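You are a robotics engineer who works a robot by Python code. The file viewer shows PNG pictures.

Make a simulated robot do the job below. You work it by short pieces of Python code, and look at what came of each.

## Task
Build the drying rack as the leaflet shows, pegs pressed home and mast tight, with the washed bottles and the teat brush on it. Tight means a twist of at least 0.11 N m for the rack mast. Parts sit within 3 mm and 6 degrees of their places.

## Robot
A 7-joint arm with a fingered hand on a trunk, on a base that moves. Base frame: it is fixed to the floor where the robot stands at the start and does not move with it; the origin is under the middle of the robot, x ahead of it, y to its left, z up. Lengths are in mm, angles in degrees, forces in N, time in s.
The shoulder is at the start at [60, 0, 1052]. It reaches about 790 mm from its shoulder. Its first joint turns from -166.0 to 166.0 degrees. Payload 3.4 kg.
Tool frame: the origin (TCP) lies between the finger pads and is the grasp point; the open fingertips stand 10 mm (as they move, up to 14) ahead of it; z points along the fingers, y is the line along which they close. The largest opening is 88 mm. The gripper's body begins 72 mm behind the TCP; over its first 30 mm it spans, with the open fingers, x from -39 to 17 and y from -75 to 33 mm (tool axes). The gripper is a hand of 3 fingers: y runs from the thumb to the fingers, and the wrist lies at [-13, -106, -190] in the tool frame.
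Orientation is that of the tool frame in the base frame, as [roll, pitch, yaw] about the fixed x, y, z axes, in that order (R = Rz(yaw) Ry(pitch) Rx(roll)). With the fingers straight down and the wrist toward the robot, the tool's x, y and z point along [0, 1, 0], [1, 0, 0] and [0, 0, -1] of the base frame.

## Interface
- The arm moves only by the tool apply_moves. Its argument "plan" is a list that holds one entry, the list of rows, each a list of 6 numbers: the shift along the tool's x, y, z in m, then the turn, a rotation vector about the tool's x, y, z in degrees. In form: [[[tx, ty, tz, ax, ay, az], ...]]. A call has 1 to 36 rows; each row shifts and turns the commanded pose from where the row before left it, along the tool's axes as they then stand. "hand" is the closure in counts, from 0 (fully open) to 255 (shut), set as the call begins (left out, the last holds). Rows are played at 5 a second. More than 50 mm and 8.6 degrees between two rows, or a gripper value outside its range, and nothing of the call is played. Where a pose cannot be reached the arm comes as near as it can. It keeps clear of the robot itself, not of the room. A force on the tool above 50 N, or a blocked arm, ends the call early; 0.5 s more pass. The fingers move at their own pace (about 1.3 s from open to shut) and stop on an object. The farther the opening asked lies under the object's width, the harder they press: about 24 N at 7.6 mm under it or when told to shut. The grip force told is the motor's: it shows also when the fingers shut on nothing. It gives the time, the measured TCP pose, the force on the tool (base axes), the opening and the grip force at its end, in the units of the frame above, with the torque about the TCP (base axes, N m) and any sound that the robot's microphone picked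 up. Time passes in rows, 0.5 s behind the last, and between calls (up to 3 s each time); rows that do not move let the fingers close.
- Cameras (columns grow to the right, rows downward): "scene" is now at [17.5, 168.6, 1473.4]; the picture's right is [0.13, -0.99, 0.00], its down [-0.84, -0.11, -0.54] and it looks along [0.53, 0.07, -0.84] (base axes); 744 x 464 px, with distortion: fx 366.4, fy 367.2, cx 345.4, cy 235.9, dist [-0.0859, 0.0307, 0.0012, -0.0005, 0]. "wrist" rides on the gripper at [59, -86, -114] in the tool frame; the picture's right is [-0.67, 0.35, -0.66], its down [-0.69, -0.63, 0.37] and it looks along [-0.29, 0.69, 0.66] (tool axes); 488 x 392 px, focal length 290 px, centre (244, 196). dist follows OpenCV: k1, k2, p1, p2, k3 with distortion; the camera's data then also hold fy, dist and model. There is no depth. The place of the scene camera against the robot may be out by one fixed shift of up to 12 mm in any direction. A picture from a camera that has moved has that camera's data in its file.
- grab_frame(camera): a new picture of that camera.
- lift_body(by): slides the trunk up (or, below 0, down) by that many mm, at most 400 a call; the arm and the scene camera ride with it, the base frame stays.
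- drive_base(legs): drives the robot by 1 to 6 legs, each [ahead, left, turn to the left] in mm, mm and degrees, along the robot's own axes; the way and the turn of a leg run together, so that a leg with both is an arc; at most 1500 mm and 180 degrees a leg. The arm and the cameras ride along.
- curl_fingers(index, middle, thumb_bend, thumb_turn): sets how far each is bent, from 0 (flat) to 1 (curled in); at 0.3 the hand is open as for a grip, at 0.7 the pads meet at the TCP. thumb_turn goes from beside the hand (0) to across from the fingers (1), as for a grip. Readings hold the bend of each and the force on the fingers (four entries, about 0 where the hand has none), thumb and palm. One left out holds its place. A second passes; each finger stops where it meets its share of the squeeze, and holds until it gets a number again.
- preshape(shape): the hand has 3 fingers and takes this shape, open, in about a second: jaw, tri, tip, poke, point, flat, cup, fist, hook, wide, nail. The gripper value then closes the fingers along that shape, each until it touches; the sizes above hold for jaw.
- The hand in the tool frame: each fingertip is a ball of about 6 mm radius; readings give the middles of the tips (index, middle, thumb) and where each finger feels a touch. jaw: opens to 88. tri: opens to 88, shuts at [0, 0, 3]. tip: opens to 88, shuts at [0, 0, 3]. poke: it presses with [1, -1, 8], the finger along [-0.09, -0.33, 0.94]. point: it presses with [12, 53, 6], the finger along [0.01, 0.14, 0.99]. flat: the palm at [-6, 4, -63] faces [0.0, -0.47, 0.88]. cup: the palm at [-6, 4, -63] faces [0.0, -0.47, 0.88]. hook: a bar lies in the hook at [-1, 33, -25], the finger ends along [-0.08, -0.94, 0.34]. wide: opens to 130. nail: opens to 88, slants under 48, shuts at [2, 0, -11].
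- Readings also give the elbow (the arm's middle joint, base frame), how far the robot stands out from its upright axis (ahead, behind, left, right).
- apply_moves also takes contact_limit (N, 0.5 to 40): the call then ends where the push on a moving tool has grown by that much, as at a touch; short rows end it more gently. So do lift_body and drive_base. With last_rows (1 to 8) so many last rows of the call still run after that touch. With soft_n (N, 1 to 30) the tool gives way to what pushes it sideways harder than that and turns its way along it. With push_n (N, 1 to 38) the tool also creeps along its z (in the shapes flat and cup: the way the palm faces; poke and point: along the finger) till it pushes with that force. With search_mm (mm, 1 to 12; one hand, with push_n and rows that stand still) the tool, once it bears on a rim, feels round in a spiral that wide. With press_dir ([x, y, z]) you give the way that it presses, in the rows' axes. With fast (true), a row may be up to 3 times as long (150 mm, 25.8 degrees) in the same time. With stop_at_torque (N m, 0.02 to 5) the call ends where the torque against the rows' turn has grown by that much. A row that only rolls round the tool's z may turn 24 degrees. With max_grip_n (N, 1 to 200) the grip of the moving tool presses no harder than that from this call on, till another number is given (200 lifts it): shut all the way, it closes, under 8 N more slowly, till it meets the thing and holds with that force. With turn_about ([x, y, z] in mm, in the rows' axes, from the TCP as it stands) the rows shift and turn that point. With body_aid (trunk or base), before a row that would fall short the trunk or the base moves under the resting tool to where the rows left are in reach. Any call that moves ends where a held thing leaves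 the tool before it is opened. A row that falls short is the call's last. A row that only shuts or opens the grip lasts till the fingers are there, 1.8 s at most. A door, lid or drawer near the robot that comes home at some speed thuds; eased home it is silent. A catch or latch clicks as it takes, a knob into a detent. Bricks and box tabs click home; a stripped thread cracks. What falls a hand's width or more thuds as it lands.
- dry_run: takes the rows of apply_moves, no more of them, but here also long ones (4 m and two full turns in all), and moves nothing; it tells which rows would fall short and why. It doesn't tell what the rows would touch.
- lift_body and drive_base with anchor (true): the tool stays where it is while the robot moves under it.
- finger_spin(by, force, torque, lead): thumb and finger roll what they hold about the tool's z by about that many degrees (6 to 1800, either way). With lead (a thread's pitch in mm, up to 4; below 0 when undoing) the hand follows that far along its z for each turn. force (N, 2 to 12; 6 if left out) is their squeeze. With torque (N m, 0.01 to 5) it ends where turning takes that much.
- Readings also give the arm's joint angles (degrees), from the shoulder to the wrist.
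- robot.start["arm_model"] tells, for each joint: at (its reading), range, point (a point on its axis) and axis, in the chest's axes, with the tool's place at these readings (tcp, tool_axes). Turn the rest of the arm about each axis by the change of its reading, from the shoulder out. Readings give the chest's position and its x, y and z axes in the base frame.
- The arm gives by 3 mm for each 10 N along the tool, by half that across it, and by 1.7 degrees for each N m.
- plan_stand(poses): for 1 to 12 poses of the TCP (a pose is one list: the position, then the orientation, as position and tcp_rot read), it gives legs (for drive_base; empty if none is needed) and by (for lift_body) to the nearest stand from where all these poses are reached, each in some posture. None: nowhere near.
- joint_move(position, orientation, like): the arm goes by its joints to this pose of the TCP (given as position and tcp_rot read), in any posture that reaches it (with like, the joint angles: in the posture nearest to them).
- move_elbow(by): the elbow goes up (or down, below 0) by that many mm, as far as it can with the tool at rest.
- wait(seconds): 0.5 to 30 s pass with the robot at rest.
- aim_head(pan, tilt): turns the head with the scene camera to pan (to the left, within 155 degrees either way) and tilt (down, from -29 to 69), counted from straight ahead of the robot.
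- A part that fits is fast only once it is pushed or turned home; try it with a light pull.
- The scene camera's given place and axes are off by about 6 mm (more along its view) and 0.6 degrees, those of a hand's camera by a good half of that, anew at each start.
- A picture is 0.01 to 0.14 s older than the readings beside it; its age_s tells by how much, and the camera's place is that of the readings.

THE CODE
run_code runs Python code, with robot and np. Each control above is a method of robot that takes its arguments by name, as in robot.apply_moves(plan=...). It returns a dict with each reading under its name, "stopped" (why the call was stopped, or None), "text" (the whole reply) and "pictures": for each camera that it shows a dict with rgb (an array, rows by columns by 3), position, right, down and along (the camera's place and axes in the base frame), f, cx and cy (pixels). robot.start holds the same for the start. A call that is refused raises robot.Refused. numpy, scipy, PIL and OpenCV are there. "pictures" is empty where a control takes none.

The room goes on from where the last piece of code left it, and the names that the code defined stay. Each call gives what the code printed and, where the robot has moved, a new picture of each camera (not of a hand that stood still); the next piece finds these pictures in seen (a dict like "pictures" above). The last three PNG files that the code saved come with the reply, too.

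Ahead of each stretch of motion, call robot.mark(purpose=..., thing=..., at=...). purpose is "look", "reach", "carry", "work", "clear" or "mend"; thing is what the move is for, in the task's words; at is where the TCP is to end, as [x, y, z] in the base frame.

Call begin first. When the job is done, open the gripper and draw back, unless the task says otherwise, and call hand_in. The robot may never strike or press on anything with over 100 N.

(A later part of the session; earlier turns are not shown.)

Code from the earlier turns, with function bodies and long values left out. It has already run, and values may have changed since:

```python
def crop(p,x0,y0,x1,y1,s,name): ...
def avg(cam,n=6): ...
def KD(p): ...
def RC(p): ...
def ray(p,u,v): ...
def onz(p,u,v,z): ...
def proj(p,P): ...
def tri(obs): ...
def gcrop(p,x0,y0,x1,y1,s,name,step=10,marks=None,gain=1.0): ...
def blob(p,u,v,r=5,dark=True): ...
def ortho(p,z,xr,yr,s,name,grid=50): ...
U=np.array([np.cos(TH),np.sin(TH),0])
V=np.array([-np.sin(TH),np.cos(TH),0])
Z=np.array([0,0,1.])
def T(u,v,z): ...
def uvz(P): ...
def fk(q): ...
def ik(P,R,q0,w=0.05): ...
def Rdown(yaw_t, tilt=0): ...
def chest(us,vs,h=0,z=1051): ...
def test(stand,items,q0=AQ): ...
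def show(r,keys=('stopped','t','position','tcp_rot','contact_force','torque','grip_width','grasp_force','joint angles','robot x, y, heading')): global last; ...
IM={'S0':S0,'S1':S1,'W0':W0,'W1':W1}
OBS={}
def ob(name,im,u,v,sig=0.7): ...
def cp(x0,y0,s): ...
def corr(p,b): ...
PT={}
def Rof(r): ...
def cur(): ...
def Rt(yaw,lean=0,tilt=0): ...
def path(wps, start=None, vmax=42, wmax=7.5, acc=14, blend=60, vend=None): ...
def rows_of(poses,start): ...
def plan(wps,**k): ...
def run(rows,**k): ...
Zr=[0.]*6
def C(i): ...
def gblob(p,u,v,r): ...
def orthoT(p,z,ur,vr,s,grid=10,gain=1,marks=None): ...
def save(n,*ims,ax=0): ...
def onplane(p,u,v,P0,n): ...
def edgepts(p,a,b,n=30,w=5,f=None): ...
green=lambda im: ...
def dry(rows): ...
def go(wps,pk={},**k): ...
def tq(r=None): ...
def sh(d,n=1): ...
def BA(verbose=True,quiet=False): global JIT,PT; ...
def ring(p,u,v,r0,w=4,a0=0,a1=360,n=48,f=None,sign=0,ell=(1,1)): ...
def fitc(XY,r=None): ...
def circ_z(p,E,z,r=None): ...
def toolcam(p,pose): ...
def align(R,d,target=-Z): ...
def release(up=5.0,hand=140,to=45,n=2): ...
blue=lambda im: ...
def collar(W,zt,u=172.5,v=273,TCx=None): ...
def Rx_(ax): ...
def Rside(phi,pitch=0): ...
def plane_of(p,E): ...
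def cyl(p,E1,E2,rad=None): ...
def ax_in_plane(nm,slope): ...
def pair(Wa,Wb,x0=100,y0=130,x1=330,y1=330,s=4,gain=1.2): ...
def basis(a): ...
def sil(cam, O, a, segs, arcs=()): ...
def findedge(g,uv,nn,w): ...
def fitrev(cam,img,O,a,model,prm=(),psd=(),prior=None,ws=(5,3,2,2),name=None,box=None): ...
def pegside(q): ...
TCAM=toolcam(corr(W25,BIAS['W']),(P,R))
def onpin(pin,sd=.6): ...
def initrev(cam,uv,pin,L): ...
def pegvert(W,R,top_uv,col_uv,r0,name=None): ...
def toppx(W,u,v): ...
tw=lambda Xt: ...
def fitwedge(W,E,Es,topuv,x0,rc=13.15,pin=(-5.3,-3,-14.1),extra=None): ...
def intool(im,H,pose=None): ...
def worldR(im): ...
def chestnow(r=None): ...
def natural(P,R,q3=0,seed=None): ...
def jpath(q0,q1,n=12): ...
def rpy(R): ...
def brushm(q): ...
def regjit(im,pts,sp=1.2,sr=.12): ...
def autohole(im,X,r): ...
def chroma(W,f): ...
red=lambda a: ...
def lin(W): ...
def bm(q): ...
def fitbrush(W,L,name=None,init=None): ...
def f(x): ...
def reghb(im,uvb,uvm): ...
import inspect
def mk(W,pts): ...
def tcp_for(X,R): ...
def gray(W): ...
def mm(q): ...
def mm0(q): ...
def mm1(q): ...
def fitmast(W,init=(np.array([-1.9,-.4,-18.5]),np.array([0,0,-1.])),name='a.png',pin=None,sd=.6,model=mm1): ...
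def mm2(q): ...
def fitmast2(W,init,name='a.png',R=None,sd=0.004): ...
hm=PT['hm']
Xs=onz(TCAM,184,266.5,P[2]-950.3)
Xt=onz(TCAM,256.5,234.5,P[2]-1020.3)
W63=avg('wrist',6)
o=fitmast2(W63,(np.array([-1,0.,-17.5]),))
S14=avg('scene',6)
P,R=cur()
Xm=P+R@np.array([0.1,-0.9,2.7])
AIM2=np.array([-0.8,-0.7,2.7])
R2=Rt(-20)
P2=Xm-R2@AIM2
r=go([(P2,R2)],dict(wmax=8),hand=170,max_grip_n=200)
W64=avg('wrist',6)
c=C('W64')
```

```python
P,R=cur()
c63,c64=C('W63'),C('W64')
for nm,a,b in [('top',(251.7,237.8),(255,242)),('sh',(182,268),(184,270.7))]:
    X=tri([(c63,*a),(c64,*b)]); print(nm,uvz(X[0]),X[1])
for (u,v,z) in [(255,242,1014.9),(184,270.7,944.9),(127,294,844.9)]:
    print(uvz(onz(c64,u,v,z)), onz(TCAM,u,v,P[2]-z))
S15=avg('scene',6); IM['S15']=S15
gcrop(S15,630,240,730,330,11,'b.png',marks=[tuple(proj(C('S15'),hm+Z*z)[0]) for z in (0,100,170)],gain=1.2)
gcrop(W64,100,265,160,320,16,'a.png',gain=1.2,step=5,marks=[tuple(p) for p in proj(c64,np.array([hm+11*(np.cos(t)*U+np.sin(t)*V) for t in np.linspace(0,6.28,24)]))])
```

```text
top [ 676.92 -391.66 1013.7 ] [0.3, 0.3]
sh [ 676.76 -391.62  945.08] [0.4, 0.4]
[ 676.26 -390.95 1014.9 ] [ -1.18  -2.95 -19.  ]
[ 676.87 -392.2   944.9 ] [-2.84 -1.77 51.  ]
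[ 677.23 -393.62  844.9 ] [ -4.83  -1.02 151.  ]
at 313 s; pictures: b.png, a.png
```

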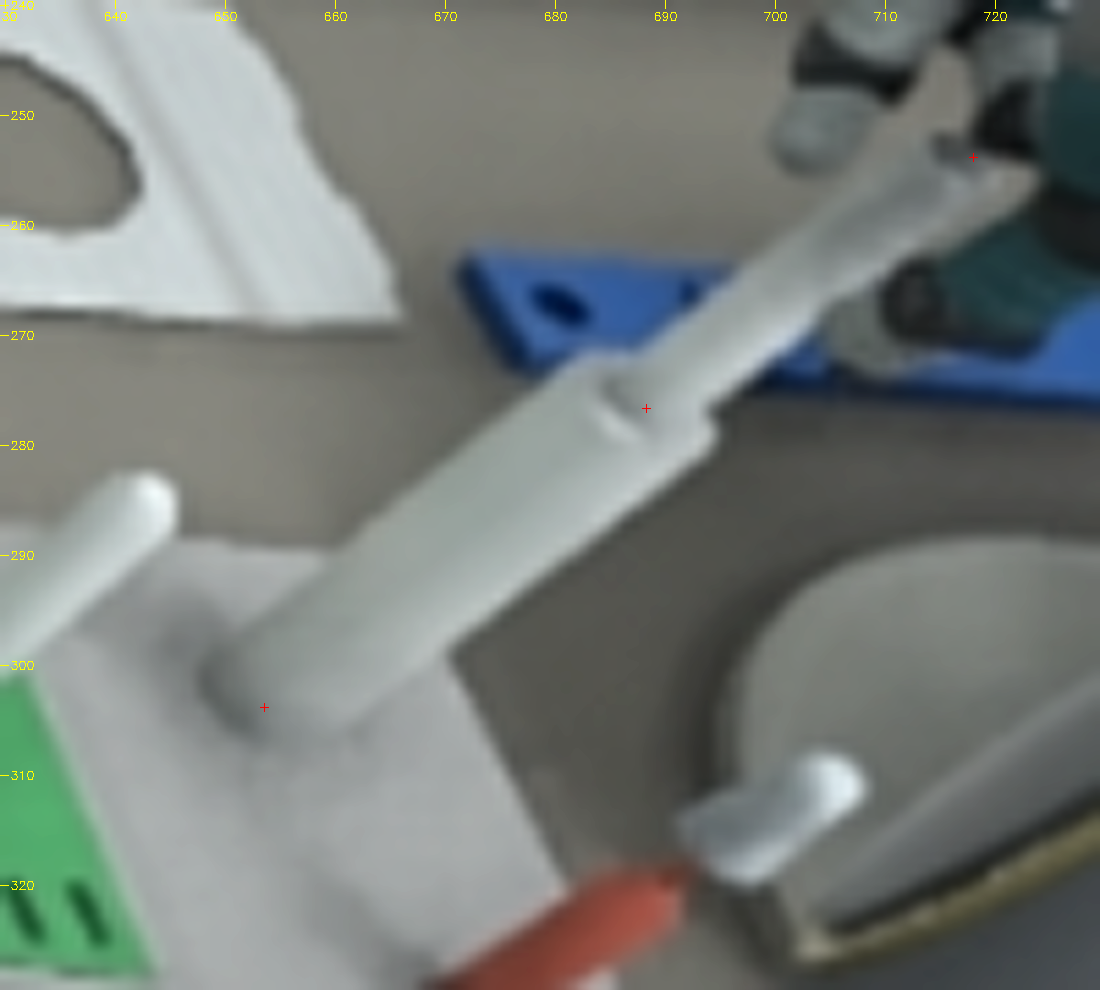

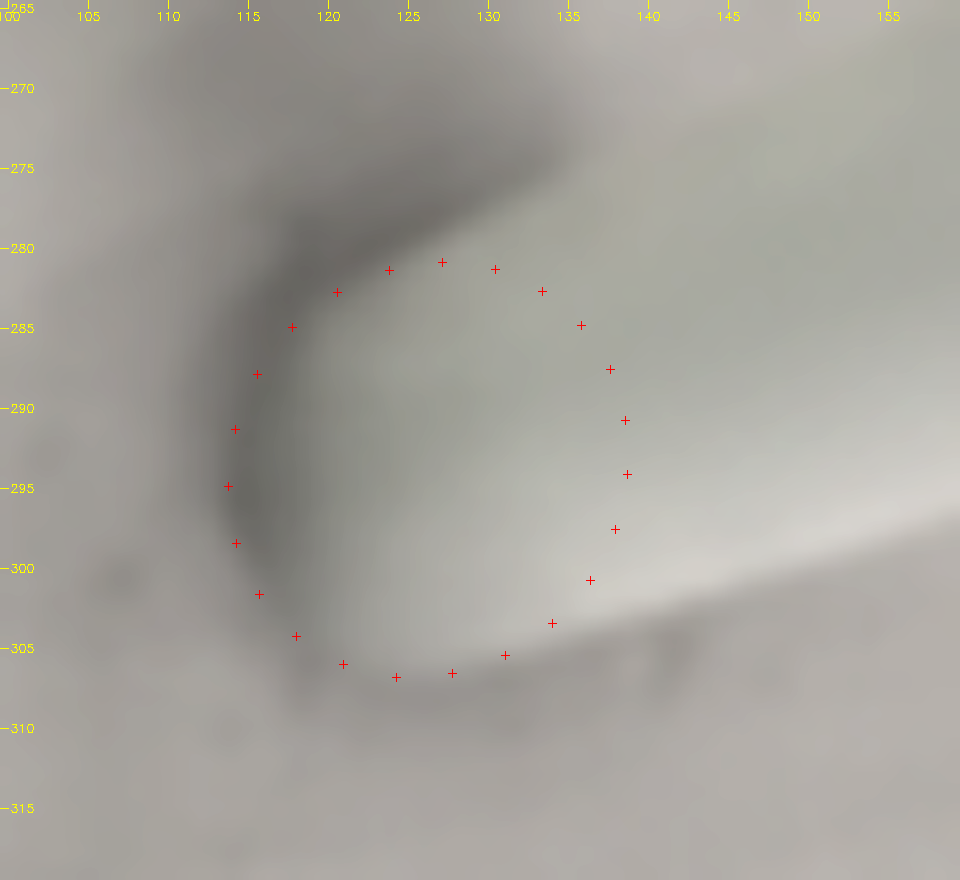

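```python
r=run([[-0.0009,-0.0013,0,0,0,0]])
r=run([Zr]*2,hand=255,max_grip_n=200); show(r)
```

```text
stopped: None; t: 313.6; position: [774.6, -103.3, 996.7]; tcp_rot: [179.9, -0.4, 92.4]; contact_force: [-0.4, -0.4, -1.5]; torque: [0.02, 0.0, 0.0]; grip_width: 31.7; grasp_force: 0.0; joint angles: [57.4, 38.1, 3.1, 67.6, 26.3, 46.1, -48.7]; robot x, y, heading: [198.5, 127.0, 22.7]
  uvz [ 676.11 -391.86  996.7 ]
  finger forces: [0.0, 0.0, 0.1, 0.0, 0.0, 0.0] | fingertips: [[0.5, 21.3, 2.9], [-8.0, -2.5, -40.2], [-1.5, -21.8, 1.8]] | joints allow a turn about the tool's z of: [100.0, -30.0]
stopped: None; t: 315.9; position: [774.0, -101.9, 996.0]; tcp_rot: [179.8, -0.4, 92.4]; contact_force: [0.4, 0.5, 1.6]; torque: [-0.01, -0.03, -0.03]; grip_width: 9.6; grasp_force: 10.6; joint angles: [57.3, 38.1, 3.1, 67.6, 26.4, 46.0, -48.7]; robot x, y, heading: [198.5, 127.1, 22.7]
  uvz [ 676.09 -390.34  996.  ]
  mean force: [0.39, 0.09, 0.19] | finger forces: [11.4, 0.0, 0.0, 0.0, 10.7, 0.1] | fingertips: [[0.9, 9.9, 3.4], [-7.5, -2.6, -44.4], [0.8, -7.5, 2.2]] | touch: [[-0.3, 6.8, 4.1], -, [-1.1, -4.7, 1.9]] | joints allow a turn about the tool's z of: [100.0, -30.0]
stopped: None; t: 315.9; position: [774.0, -101.9, 996.0]; tcp_rot: [179.8, -0.4, 92.4]; contact_force: [0.4, 0.5, 1.6]; torque: [-0.01, -0.03, -0.03]; grip_width: 9.6; grasp_force: 10.6; joint angles: [57.3, 38.1, 3.1, 67.6, 26.4, 46.0, -48.7]; robot x, y, heading: [198.5, 127.1, 22.7]
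  uvz [ 676.09 -390.34  996.  ]
at 316 s; pictures: scene, wrist
```

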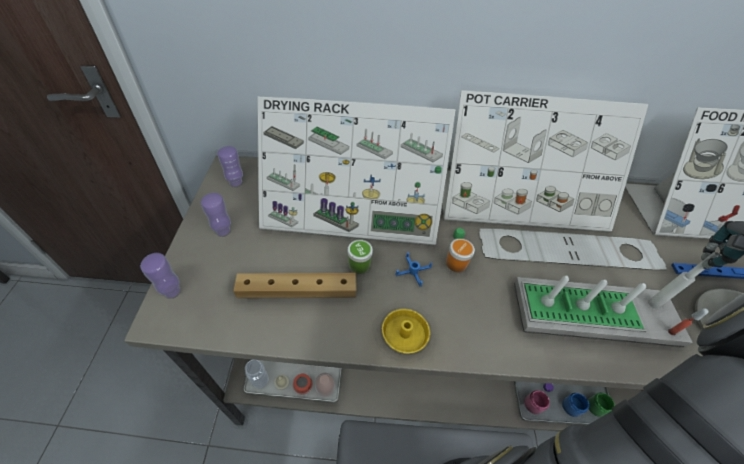

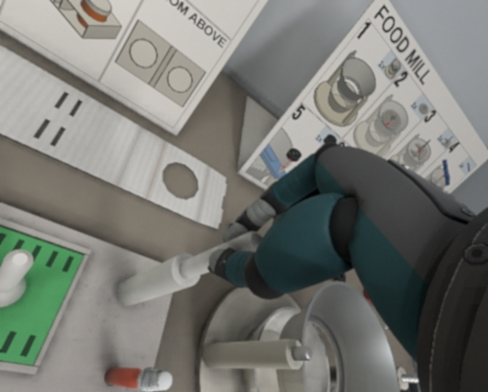

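```python
r=run([[0,0,0,0,0,4]]*18,stop_at_torque=0.16,turn_about=[-0.7,1.0,3]); show(r); print(r['text'].split('\n')[0])
```

```text
stopped: stopped in row 18: the held thing left the tool; the commanded pose is now the measured one; t: 320.1; position: [780.2, -102.2, 997.7]; tcp_rot: [179.6, -0.4, 24.4]; contact_force: [6.6, -0.9, 0.1]; torque: [0.0, -0.03, 0.0]; grip_width: 3.0; grasp_force: 24.3; joint angles: [17.1, 44.2, -41.4, 67.1, 2.4, 48.4, 45.0]; robot x, y, heading: [198.5, 127.1, 22.7]
  uvz [ 681.7  -392.99  997.7 ]
  finger forces: [0.0, 0.0, 0.0, 0.0, 0.4, 0.1] | fingertips: [[0.3, 5.9, 3.6], [-6.9, -2.8, -42.8], [6.0, 3.0, -1.2]] | touch: [-, -, [-1.2, -3.4, -16.3]] | joints allow a turn about the tool's z of: [30.0, -100.0] | stopped in row 18: the held thing left the tool; the commanded pose is now the measured one
stopped: stopped in row 18: the held thing left the tool; the commanded pose is now the measured one; t: 320.1; position: [780.2, -102.2, 997.7]; tcp_rot: [179.6, -0.4, 24.4]; contact_force: [6.6, -0.9, 0.1]; torque: [0.0, -0.03, 0.0]; grip_width: 3.0; grasp_force: 24.3; joint angles: [17.1, 44.2, -41.4, 67.1, 2.4, 48.4, 45.0]; robot x, y, heading: [198.5, 127.1, 22.7]
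  uvz [ 681.7  -392.99  997.7 ]
t: 320.1
at 320 s; pictures: scene, wrist
```

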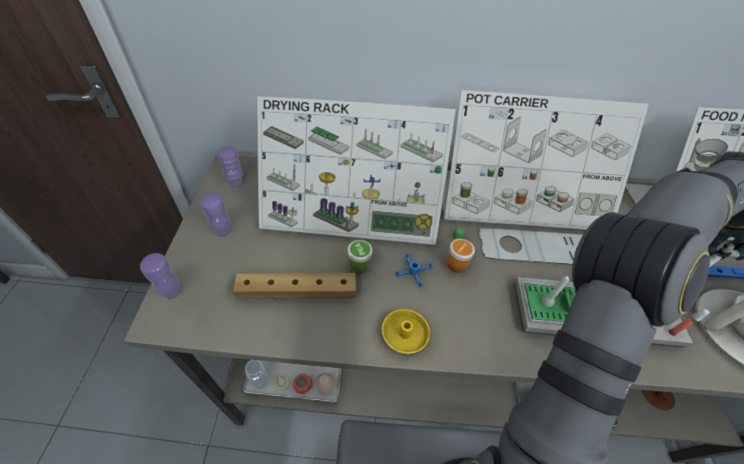

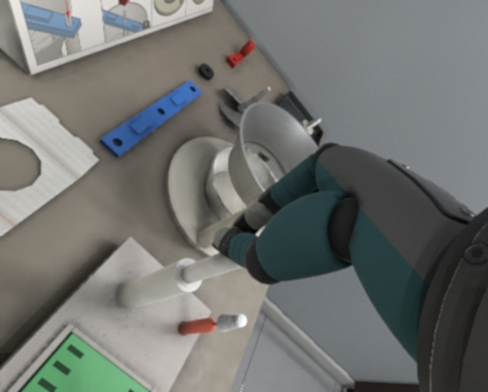

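```python
W65=avg('wrist',6); IM['W65']=W65
c=C('W65')
gcrop(W65,90,200,290,345,6,'b.png',gain=1.2,marks=[tuple(proj(c,hm+Z*z)[0]) for z in (0,100,170)])
P,R=cur()
print(onz(TCAM,188,275,P[2]-945))
for lean in (45,50):
  for psi in (-40,-60,-75,-90,-110,-125):
    Rr=Rt(psi,lean); print(lean,psi,np.round(uvz(Rr[:,2]*100)),natural(T(677,-392,932),Rr))
```

```text
[-7.44 -1.41 52.7 ]
45 -40 [ 45.  54. -71.] (array([ 65.84,  53.97,   0.  ,  65.11,  65.73,  57.67, -46.44]), np.float64(4.056277812286737e-13))
45 -60 [ 61.  35. -71.] (array([ 63.11,  41.47,   0.  ,  87.35,  82.38,  36.92, -51.91]), np.float64(2.183992848972702e-12))
45 -75 [ 68.  18. -71.] (array([ 59.01,  35.28,   0.  ,  98.11, 104.37,  22.81, -62.6 ]), np.float64(6.68389592697523e-13))
45 -90 [ 71.   0. -71.] (array([ 53.31,  31.66,   0.  , 104.27, -24.69, -12.59,  79.58]), np.float64(7.156415752801835e-13))
45 -110 [ 66. -24. -71.] (array([ 44.57,  31.24,  -0.  , 104.96,  62.86, -20.7 ,  10.82]), np.float64(1.1473800835286018e-11))
45 -125 [ 58. -41. -71.] (array([ 38.62,  34.27,   0.  ,  99.81,  88.69, -34.52,  -1.35]), np.float64(4.81992527863109e-13))
50 -40 [ 49.  59. -64.] (array([ 66.86,  56.61,   0.  ,  62.92,  68.88,  61.21, -45.94]), np.float64(4.140759165200938e-13))
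50 -60 [ 66.  38. -64.] (array([ 64.39,  43.22,   0.  ,  87.11,  87.34,  40.97, -54.39]), np.float64(1.4252970651221644e-11))
50 -75 [ 74.  20. -64.] (array([ 60.36,  36.56,   0.  ,  98.91, 110.97,  27.98, -67.12]), np.float64(2.3913385944253313e-13))
50 -90 [ 77.   0. -64.] (array([ 54.5 ,  32.51,   0.  , 105.97, -26.42, -19.19,  83.32]), np.float64(4.280291544197561e-12))
50 -110 [ 72. -26. -64.] (array([ 45.19,  31.58,  -0.  , 107.56,  45.92, -23.49,  30.1 ]), np.float64(4.667326096507856e-13))
50 -125 [ 63. -44. -64.] (array([ 38.7 ,  34.33,   0.  , 102.79,  77.33, -35.23,  12.66]), np.float64(3.7609385735449637e-13))
at 320 s; pictures: b.png
```

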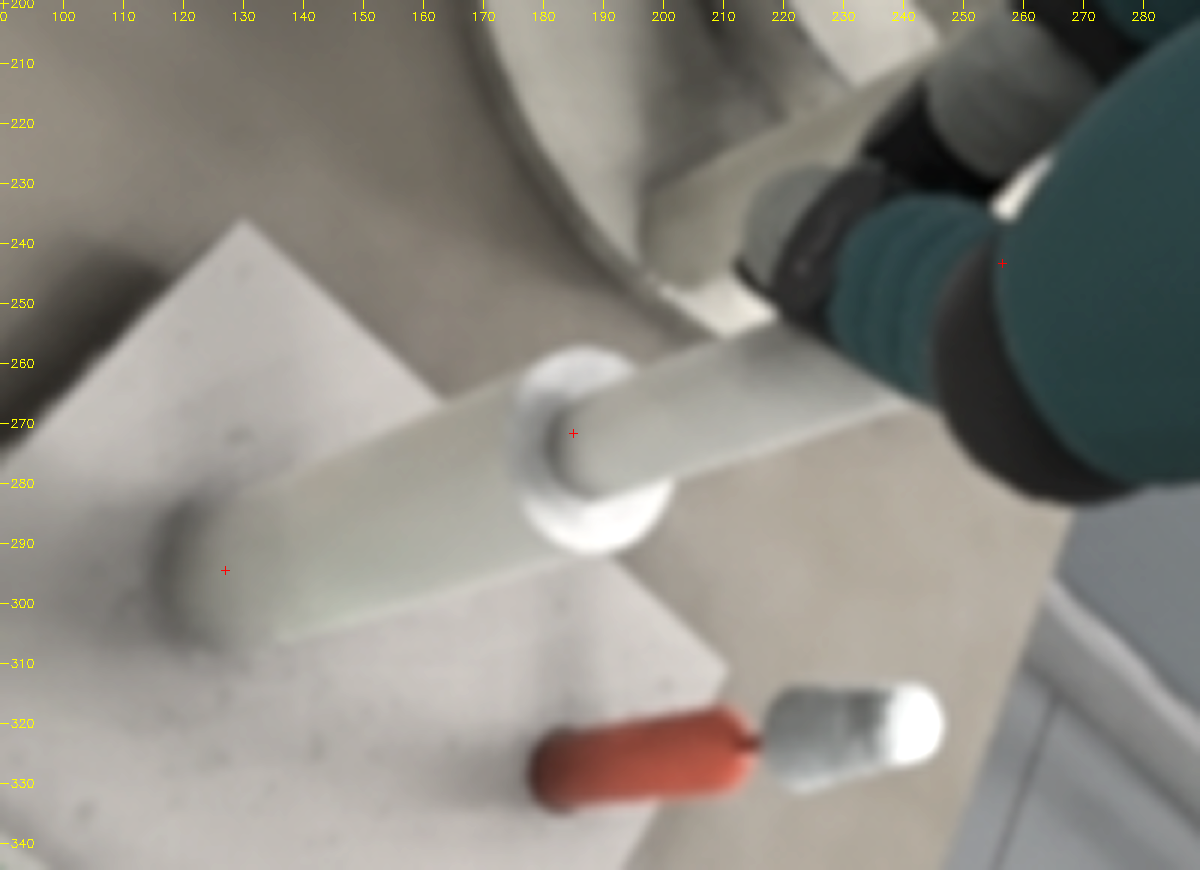

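```python
P,R=cur()
mastxy=T(676.8,-392.2,0)
robot.mark(purpose="mend",thing="rack mast",at=list(map(float,mastxy+Z*932)))
r=run([[0.003,0,-0.006,0,0,0],[0,0,-0.012,0,0,0],[0,0,-0.010,0,0,0]]); show(r)
r=robot.preshape(shape='jaw'); last=r; show(r)
AIMJ=np.array([-1.3,-0.5,3])
Ra=Rt(-62,27); Rb=Rt(-47,45)
wps=[(mastxy+Z*995-Ra@AIMJ,Ra),(mastxy+Z*932-Rb@AIMJ,Rb)]
pk=dict(vmax=22,wmax=6,blend=30)
rows=plan(wps,**pk); print(len(rows),dry(rows))
r=go(wps,pk,hand=105); show(r)
W66=avg('wrist',6); IM['W66']=W66
c=C('W66')
gcrop(W66,120,100,380,340,5,'b.png',gain=1.2,marks=[tuple(proj(c,mastxy+Z*z)[0]) for z in (845,945,1014)]+[tuple(proj(TCAM,AIMJ)[0])])
```

```text
stopped: stopped in row 3: the held thing left the tool; the commanded pose is now the measured one; t: 321.2; position: [783.2, -101.5, 1010.7]; tcp_rot: [179.4, -0.6, 24.3]; contact_force: [3.9, 0.4, 2.4]; torque: [0.0, -0.01, 0.02]; grip_width: 1.5; grasp_force: 24.5; joint angles: [17.6, 44.3, -41.3, 64.8, 2.4, 50.2, 44.9]; robot x, y, heading: [198.5, 127.1, 22.7]
  uvz [ 684.74 -393.49 1010.7 ]
  finger forces: [0.1, 0.0, 0.0, 0.0, 0.0, 0.0] | fingertips: [[2.7, 2.1, 1.8], [-6.9, -1.9, -49.7], [9.5, 4.3, -1.4]] | joints allow a turn about the tool's z of: [30.0, -100.0] | stopped in row 3: the held thing left the tool; the commanded pose is now the measured one
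stopped: stopped in row 3: the held thing left the tool; the commanded pose is now the measured one; t: 321.2; position: [783.2, -101.5, 1010.7]; tcp_rot: [179.4, -0.6, 24.3]; contact_force: [3.9, 0.4, 2.4]; torque: [0.0, -0.01, 0.02]; grip_width: 1.5; grasp_force: 24.5; joint angles: [17.6, 44.3, -41.3, 64.8, 2.4, 50.2, 44.9]; robot x, y, heading: [198.5, 127.1, 22.7]
  uvz [ 684.74 -393.49 1010.7 ]
stopped: None; t: 322.1; position: [781.7, -101.2, 1006.3]; tcp_rot: [179.7, -0.4, 24.2]; contact_force: [-0.3, 0.0, -0.1]; torque: [-0.03, -0.04, -0.03]; grip_width: 80.2; grasp_force: 0.0; joint angles: [17.5, 44.3, -41.3, 65.2, 2.4, 50.1, 44.8]; robot x, y, heading: [198.4, 127.1, 22.7]
  uvz [ 683.47 -392.64 1006.3 ]
12 True
stopped: None; t: 325.2; position: [773.1, -105.3, 935.0]; tcp_rot: [179.9, -44.8, 65.6]; contact_force: [0.4, -0.5, -0.1]; torque: [0.04, -0.02, -0.03]; grip_width: 52.2; grasp_force: 0.0; joint angles: [75.1, 50.0, 15.2, 73.1, 57.3, 44.9, -43.2]; robot x, y, heading: [198.5, 127.1, 22.7]
  uvz [ 673.95 -393.14  935.  ]
  finger forces: [0.1, 0.1, 0.0, 0.0, 0.0, 0.0] | fingertips: [[5.9, 31.9, 3.5], [-9.3, 31.9, 2.5], [0.2, -31.3, 2.7]] | joints allow a turn about the tool's z of: [80.0, -50.0]
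stopped: None; t: 325.2; position: [773.1, -105.3, 935.0]; tcp_rot: [179.9, -44.8, 65.6]; contact_force: [0.4, -0.5, -0.1]; torque: [0.04, -0.02, -0.03]; grip_width: 52.2; grasp_force: 0.0; joint angles: [75.1, 50.0, 15.2, 73.1, 57.3, 44.9, -43.2]; robot x, y, heading: [198.5, 127.1, 22.7]
  uvz [ 673.95 -393.14  935.  ]
at 325 s; pictures: scene, wrist, b.png
```

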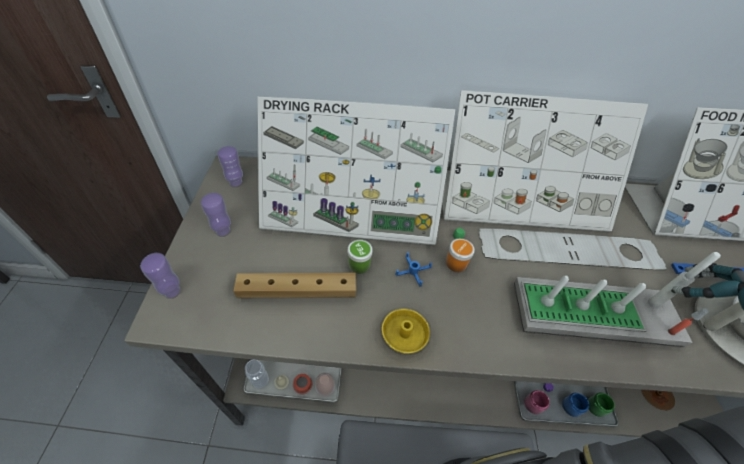

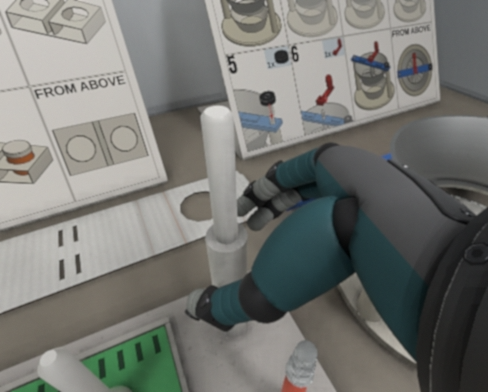

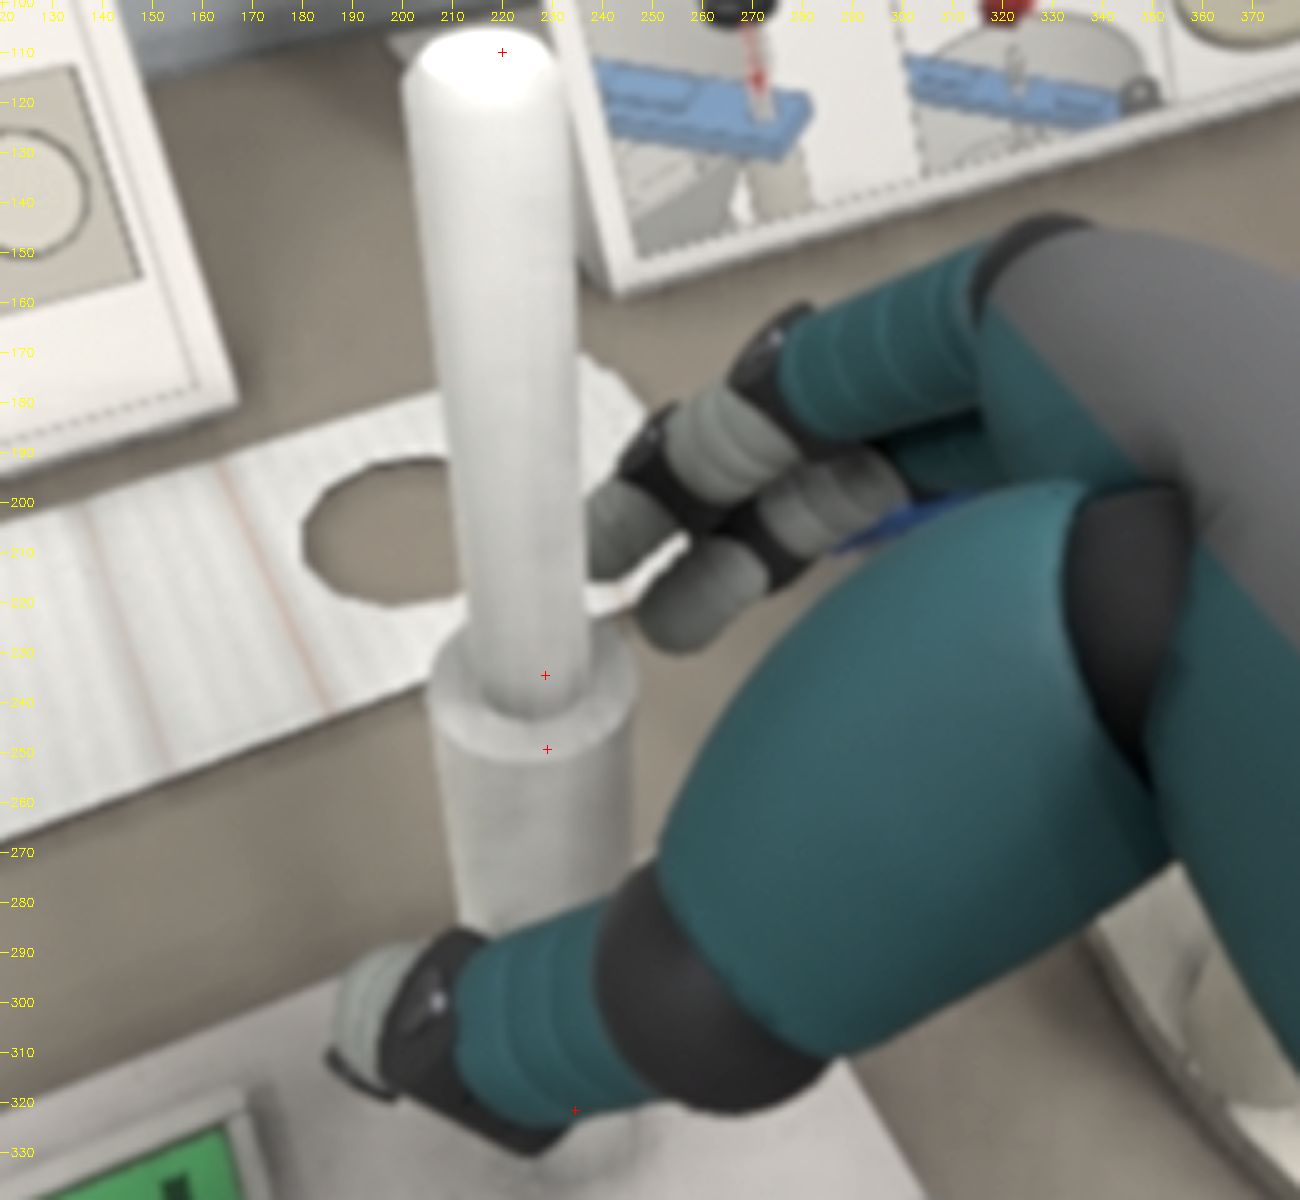

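```python
P,R=cur(); up=R.T@Z
def mm3(q):
    return ([(-105,11.03,-74,11.03,8),(-55,5.95,-6,5.95,12)],[(-70,11.03,-1,80,9)])
O0=R.T@(mastxy+Z*1014-P)+np.array([1,-1,1.])
o=fitrev(TCAM,W66,O0,up,mm3,prior=lambda o,a:(a-up)/0.005,ws=(5,3,2,1.5),name='a.png'); print(o)
O,a=o[0],o[1]
s=(AIMJ-O)@a; Xn=O+a*s; print('s',s,'nearest',Xn,'offset',Xn-AIMJ,'world',uvz(P+R@O))
# by known heights
for (u,v,z) in [(225.7,236.7,945),(216.5,111,1014)]:
    X=onplane(TCAM,u,v,up*(z-P[2]),up); print(X, X-up*((X-AIMJ)@up)-AIMJ)
```

```text
(array([ 56.86,  -0.7 , -53.9 ]), array([ 0.7 , -0.01, -0.71]), array([], dtype=float64), 0.26180793935705077)
s -81.35327636366297 nearest [-0.23 -0.22  4.05] offset [1.07 0.28 1.05] world [ 675.14 -390.94 1013.31]
[ 8.14 -2.66 -6.01] [ 0.25 -2.18  0.24]
[ 56.17  -4.11 -55.57] [-0.35 -3.71 -0.35]
at 325 s; pictures: a.png
```

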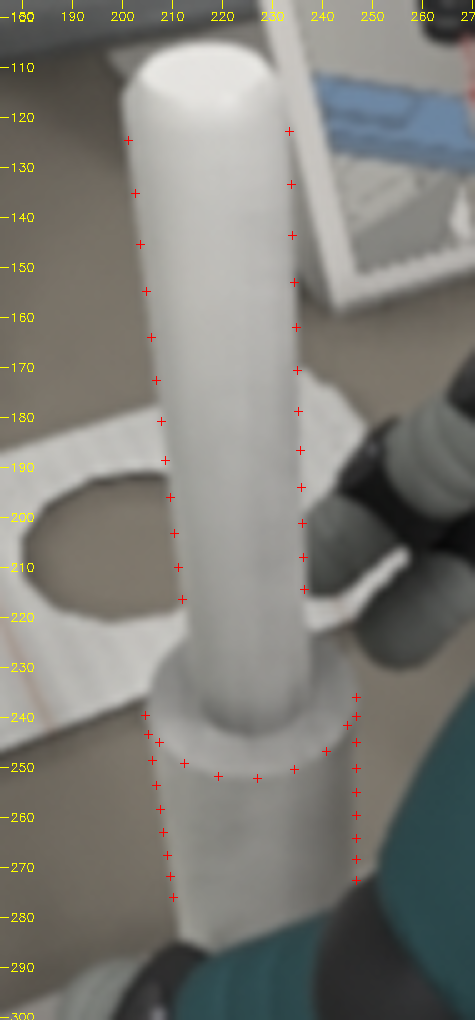

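```python
d=np.array([0.7,-0.4,0.7])-up*3
r=run([list(d/1000)+[0,0,0]])
r=run([Zr]*3,hand=255); show(r)
W67=avg('wrist',6); IM['W67']=W67
pair(W66,W67,160,180,320,340,5)
```

```text
stopped: None; t: 325.7; position: [773.7, -104.0, 933.5]; tcp_rot: [179.9, -44.7, 65.6]; contact_force: [0.1, -0.1, -0.5]; torque: [-0.02, -0.01, -0.01]; grip_width: 52.2; grasp_force: 0.2; joint angles: [75.2, 50.0, 15.4, 73.7, 57.5, 44.4, -43.8]; robot x, y, heading: [198.5, 127.0, 22.7]
  uvz [ 675.01 -392.17  933.5 ]
  finger forces: [0.0, 0.1, 0.0, 0.0, 0.0, 0.1] | fingertips: [[5.9, 31.9, 3.5], [-9.3, 31.9, 2.5], [0.2, -31.3, 2.7]] | joints allow a turn about the tool's z of: [80.0, -50.0]
stopped: None; t: 328.3; position: [774.9, -104.1, 933.5]; tcp_rot: [179.8, -44.7, 65.7]; contact_force: [0.1, 1.3, 0.4]; torque: [-0.01, -0.05, -0.02]; grip_width: 15.9; grasp_force: 23.7; joint angles: [75.1, 50.0, 15.5, 73.8, 57.6, 44.3, -43.9]; robot x, y, heading: [198.5, 127.1, 22.7]
  uvz [ 676.08 -392.72  933.5 ]
  mean force: [0.14, 0.09, -0.03] | finger forces: [14.3, 7.8, 0.0, 0.0, 22.5, 0.0] | fingertips: [[4.4, 13.7, 3.1], [-10.5, 14.9, 3.1], [0.5, -13.0, 1.7]] | touch: [[4.0, 10.9, 1.9], [-9.6, 11.9, 3.3], [0.3, -9.6, 2.4]] | joints allow a turn about the tool's z of: [80.0, -50.0]
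stopped: None; t: 328.3; position: [774.9, -104.1, 933.5]; tcp_rot: [179.8, -44.7, 65.7]; contact_force: [0.1, 1.3, 0.4]; torque: [-0.01, -0.05, -0.02]; grip_width: 15.9; grasp_force: 23.7; joint angles: [75.1, 50.0, 15.5, 73.8, 57.6, 44.3, -43.9]; robot x, y, heading: [198.5, 127.1, 22.7]
  uvz [ 676.08 -392.72  933.5 ]
at 328 s; pictures: scene, wrist, a.png
```

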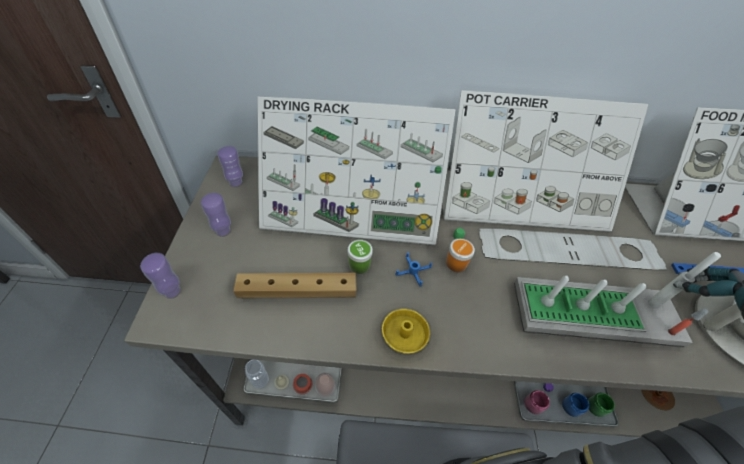

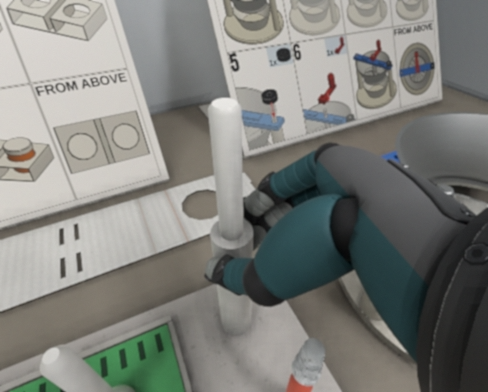

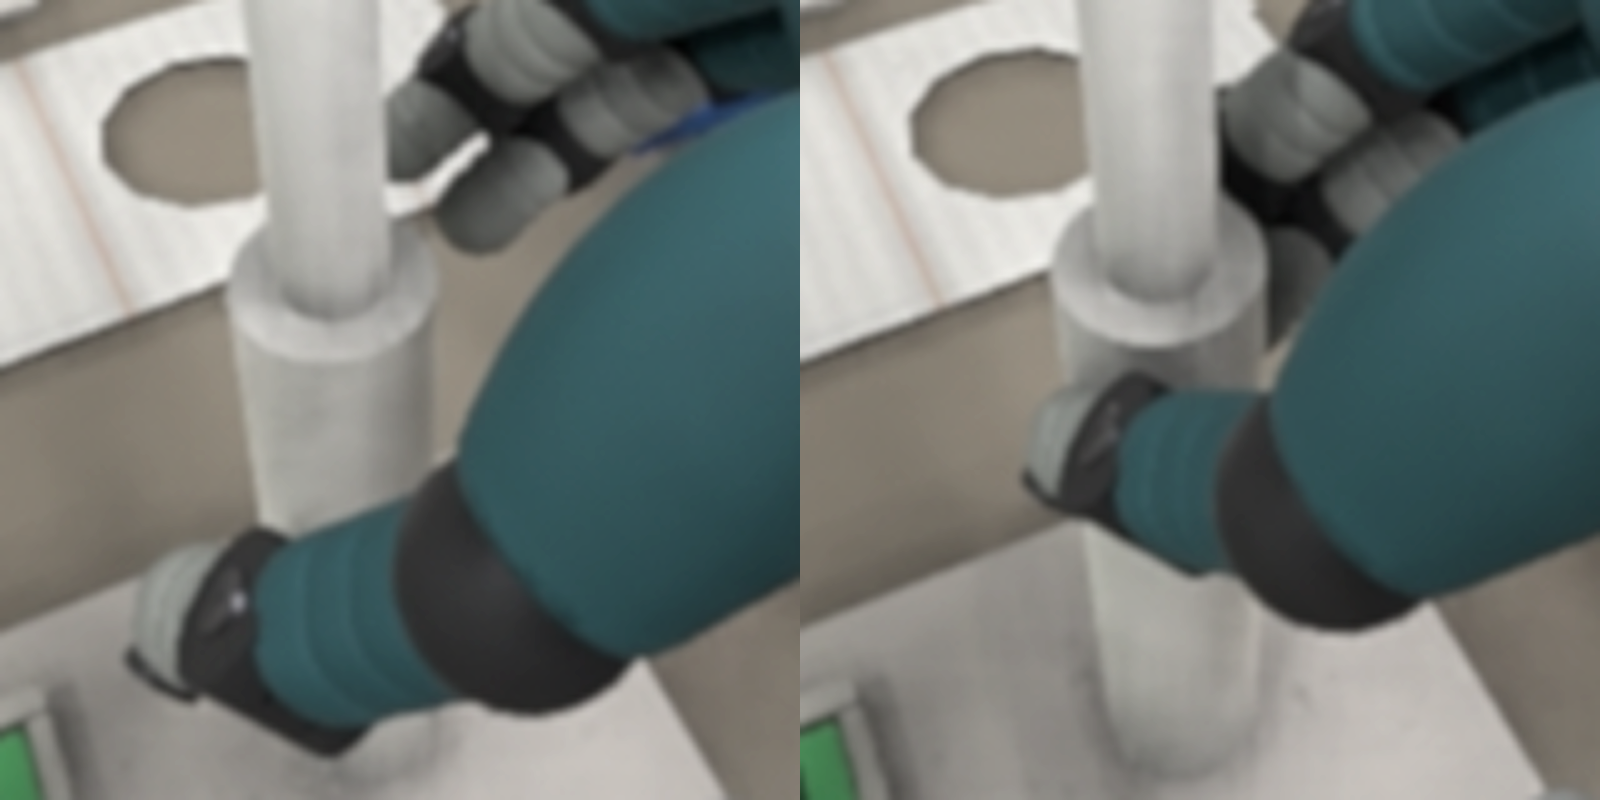

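```python
P,R=cur(); dn=R.T@(-Z)
rows=[[0,0,0]+list(dn*2.0)]*18
print(dry(rows))
r=run(rows,stop_at_torque=0.15,turn_about=[-1.5,0.8,2.5]); show(r)
W68=avg('wrist',6); IM['W68']=W68
```

```text
True
stopped: stopped in row 10: the torque grew by the amount asked; the commanded pose is now the measured one; t: 332.8; position: [775.9, -103.0, 932.9]; tcp_rot: [-179.9, -45.2, 48.3]; contact_force: [2.1, 1.5, 1.2]; torque: [-0.01, -0.02, 0.13]; grip_width: 15.3; grasp_force: 24.1; joint angles: [78.3, 41.6, 21.6, 90.5, 72.8, 23.8, -49.6]; robot x, y, heading: [198.5, 127.0, 22.7]
  uvz [ 677.42 -392.08  932.9 ]
  finger forces: [15.7, 9.8, 0.0, 0.1, 20.5, 0.0] | fingertips: [[3.7, 14.6, 3.2], [-9.2, 17.3, 2.3], [-0.9, -11.9, 2.0]] | touch: [[3.1, 11.6, 2.3], [-9.5, 13.4, 3.7], [-1.0, -8.9, 1.1]] | joints allow a turn about the tool's z of: [90.0, -80.0] | stopped in row 10: the torque grew by the amount asked; the commanded pose is now the measured one
stopped: stopped in row 10: the torque grew by the amount asked; the commanded pose is now the measured one; t: 332.8; position: [775.9, -103.0, 932.9]; tcp_rot: [-179.9, -45.2, 48.3]; contact_force: [2.1, 1.5, 1.2]; torque: [-0.01, -0.02, 0.13]; grip_width: 15.3; grasp_force: 24.1; joint angles: [78.3, 41.6, 21.6, 90.5, 72.8, 23.8, -49.6]; robot x, y, heading: [198.5, 127.0, 22.7]
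  uvz [ 677.42 -392.08  932.9 ]
at 333 s; pictures: scene, wrist
```

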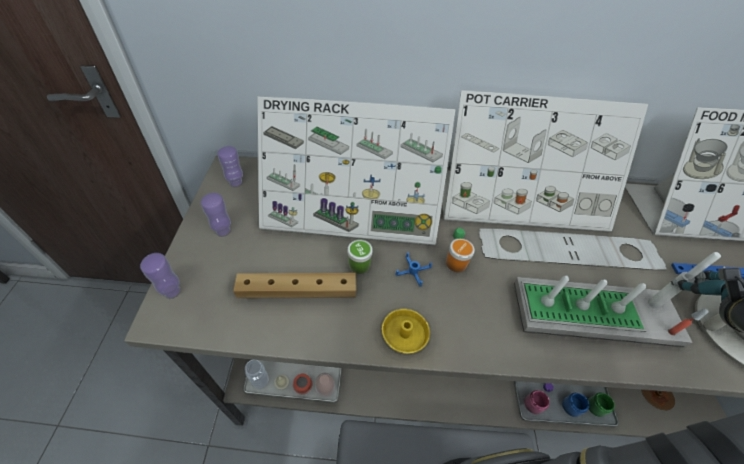

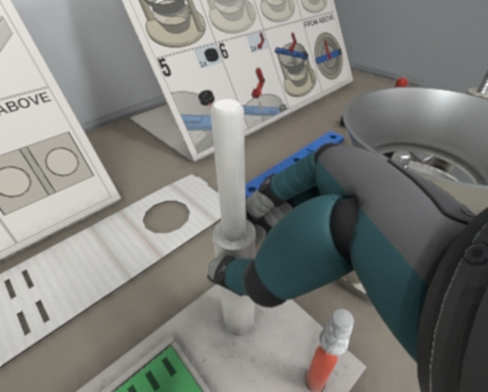

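```python
tt=[]
for i in range(4):
    r=robot.wait(seconds=0.5); last=r; tt.append(r['torque']+list(r.get('mean force',r['contact_force'])))
print(np.array(tt), np.mean(tt,0))
S16=avg('scene',5); IM['S16']=S16
pair(S15,S16,505,265,700,350,4)
```

```text
[[-0.05  0.    0.13  2.33  1.76  1.58]
 [-0.07 -0.05  0.17  3.88  1.7   1.98]
 [-0.09 -0.04  0.14  3.56  1.5   2.57]
 [-0.06 -0.04  0.18  3.91  1.57  1.96]] [-0.07 -0.03  0.16  3.42  1.63  2.02]
at 335 s; pictures: scene, wrist, a.png
```

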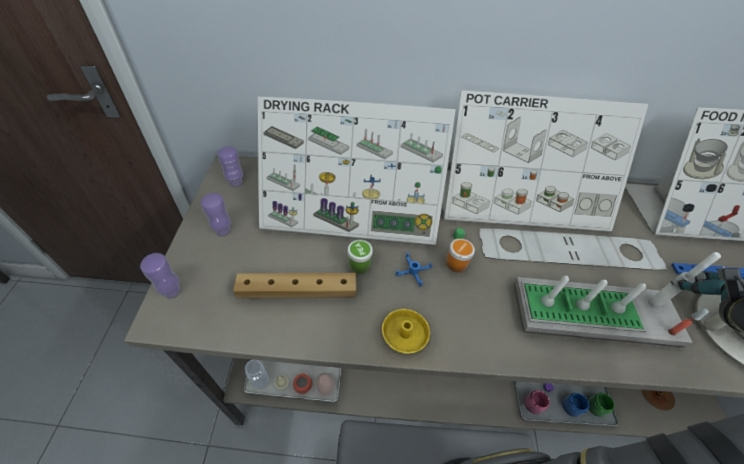

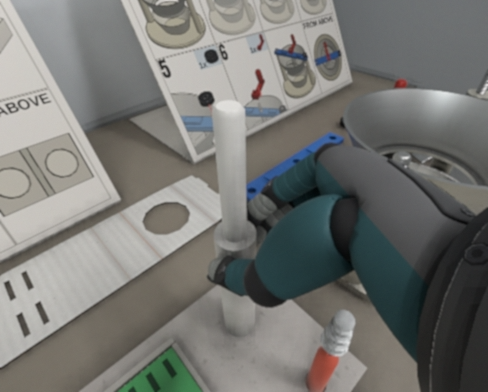

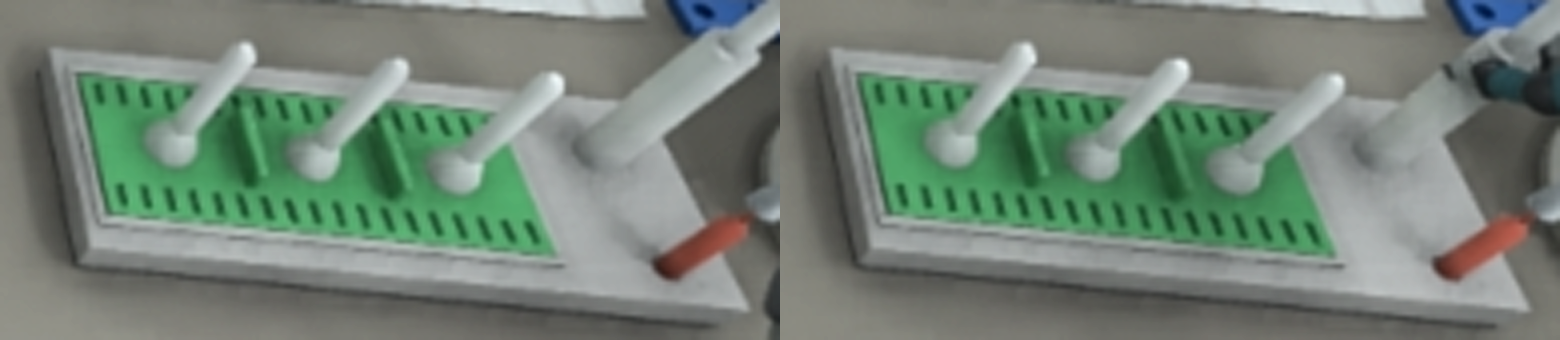

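```python
am_=robot.start['arm_model']
print([j['range'] for j in (am_['joints'] if isinstance(am_,dict) and 'joints' in am_ else am_)] if True else None)
for yaw in (-60,-40,-20,0,15,40,60):
    print(yaw,natural(T(585.6,121.4,848),Rt(yaw)))
print([(k,[o[0] for o in v]) for k,v in OBS.items() if k in('dish','cross','ktop')] if isinstance(OBS,dict) else [o for o in OBS if o[0] in('dish','cross','ktop')])
gcrop(S16,370,295,445,365,12,'a.png',marks=[tuple(proj(C('S16'),PT['dish'])[0])])
```

```text
Traceback (most recent call last):
  File "code131", line 2, in <module>
    print([j['range'] for j in (am_['joints'] if isinstance(am_,dict) and 'joints' in am_ else am_)] if True else None)
           ~^^^^^^^^^
TypeError: string indices must be integers, not 'str'
at 335 s; pictures: none, as the robot has not moved
```

```python
print({k:(v if k in('range',) else None) for k,v in am_.items()})
for yaw in (-60,-40,-20,0,15,40,60):
    print(yaw,natural(T(585.6,121.4,848),Rt(yaw)))
print(type(OBS))
print([(k,[o[0] for o in v]) for k,v in OBS.items() if k in('dish','cross','ktop')] if isinstance(OBS,dict) else [o for o in OBS if o[0] in('dish','cross','ktop')])
gcrop(S16,370,295,445,365,12,'a.png',marks=[tuple(proj(C('S16'),PT['dish'])[0])])
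```

```text
{'at': None, 'range': [[-164.0, 164.0], [-84.0, 118.0], [-147.0, 147.0], [2.0, 147.0], [-164.0, 164.0], [-115.0, 115.0], [-172.0, 172.0]], 'point': None, 'axis': None, 'slides': None, 'tcp': None, 'tool_axes': None}
-60 (array([-35.64,  15.99,  -0.  , 135.14, 126.2 , -47.95, -40.26]), np.float64(4.89061852583449e-13))
-40 (array([-34.  ,  10.6 ,  -0.  , 143.43, 109.2 , -37.85, -43.34]), np.float64(2.933174478658863e-13))
-20 (array([-29.07,   7.92,  -0.12, 147.  , -89.65,  27.31, 132.73]), np.float64(11.958322479163362))
0 (array([-20.19,   7.26,  -0.24, 147.  ,  61.26, -13.9 , -43.93]), np.float64(26.642892447512555))
15 (array([-11.69,   7.21,  -0.02, 147.  , -13.76,  -8.64,  10.85]), np.float64(27.342551234316733))
40 (array([  -0.64,    7.98,   -0.08,  147.  ,  100.2 ,   22.97, -134.53]), np.float64(8.7320313927975))
60 (array([   3.99,   11.34,    0.  ,  142.28,   77.81,   33.53, -133.87]), np.float64(3.1735836805407134e-12))
<class 'dict'>
[('cross', ['W', 'S', 'S', 'W', 'W', 'W']), ('dish', ['S', 'S', 'W']), ('ktop', ['W', 'W', 'S'])]
at 335 s; pictures: a.png
```

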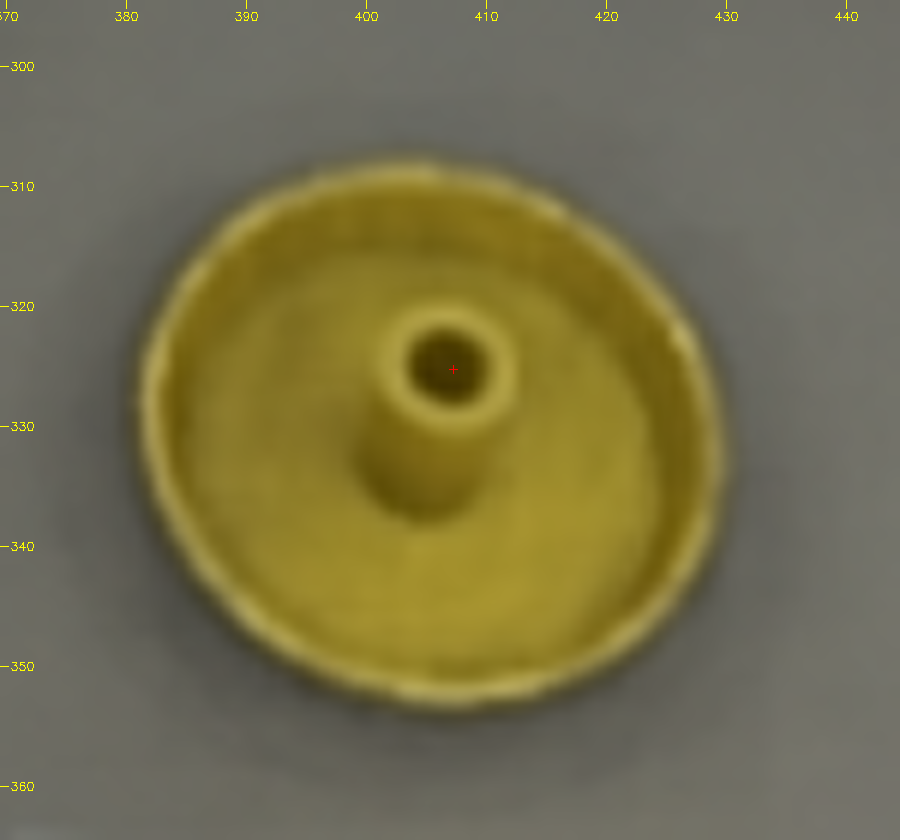

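```python
for yaw,lean in ((0,30),(10,30),(20,30),(30,30),(40,30)):
    print(yaw,lean,natural(T(585.6,121.4,849),Rt(yaw,lean)))
for yaw,lean in ((-20,30),(-40,30),(-50,30)):
    print(yaw,lean,natural(T(677,-392,1045),Rt(yaw,lean))[0],natural(T(677,-392,975),Rt(yaw,lean))[0])
Rd=Rt(30,30)
dishP=T(585.3,122.2,846.5)
Pd=dishP-Rd@AIMJ
wps=[(T(668,-396,1000),Rt(-60,41)),(T(668,-394,1052),Rt(-54,36)),(T(690,-130,1030),Rt(-15,30)),(T(600,105,945),Rt(26,30)),(Pd+Z*40,Rd)]
pk=dict(blend=50)
rows=plan(wps,**pk); print(len(rows),dry(rows))
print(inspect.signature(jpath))
```

```text
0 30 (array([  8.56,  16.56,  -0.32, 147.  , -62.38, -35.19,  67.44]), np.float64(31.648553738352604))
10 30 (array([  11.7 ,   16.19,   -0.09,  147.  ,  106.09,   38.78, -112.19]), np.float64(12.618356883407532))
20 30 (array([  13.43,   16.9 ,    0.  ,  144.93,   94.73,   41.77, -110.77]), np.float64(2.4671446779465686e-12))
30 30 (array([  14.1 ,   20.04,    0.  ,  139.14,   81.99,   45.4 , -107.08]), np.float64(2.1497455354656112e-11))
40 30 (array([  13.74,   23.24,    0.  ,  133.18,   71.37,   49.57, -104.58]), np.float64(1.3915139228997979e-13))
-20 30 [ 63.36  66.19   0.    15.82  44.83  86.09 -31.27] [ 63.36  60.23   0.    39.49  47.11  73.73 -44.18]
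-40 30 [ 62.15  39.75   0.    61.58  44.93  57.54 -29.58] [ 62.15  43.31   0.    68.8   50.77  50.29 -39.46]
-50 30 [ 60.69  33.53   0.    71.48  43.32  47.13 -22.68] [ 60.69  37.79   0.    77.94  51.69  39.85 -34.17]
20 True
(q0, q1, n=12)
at 335 s; pictures: scene, wrist
```

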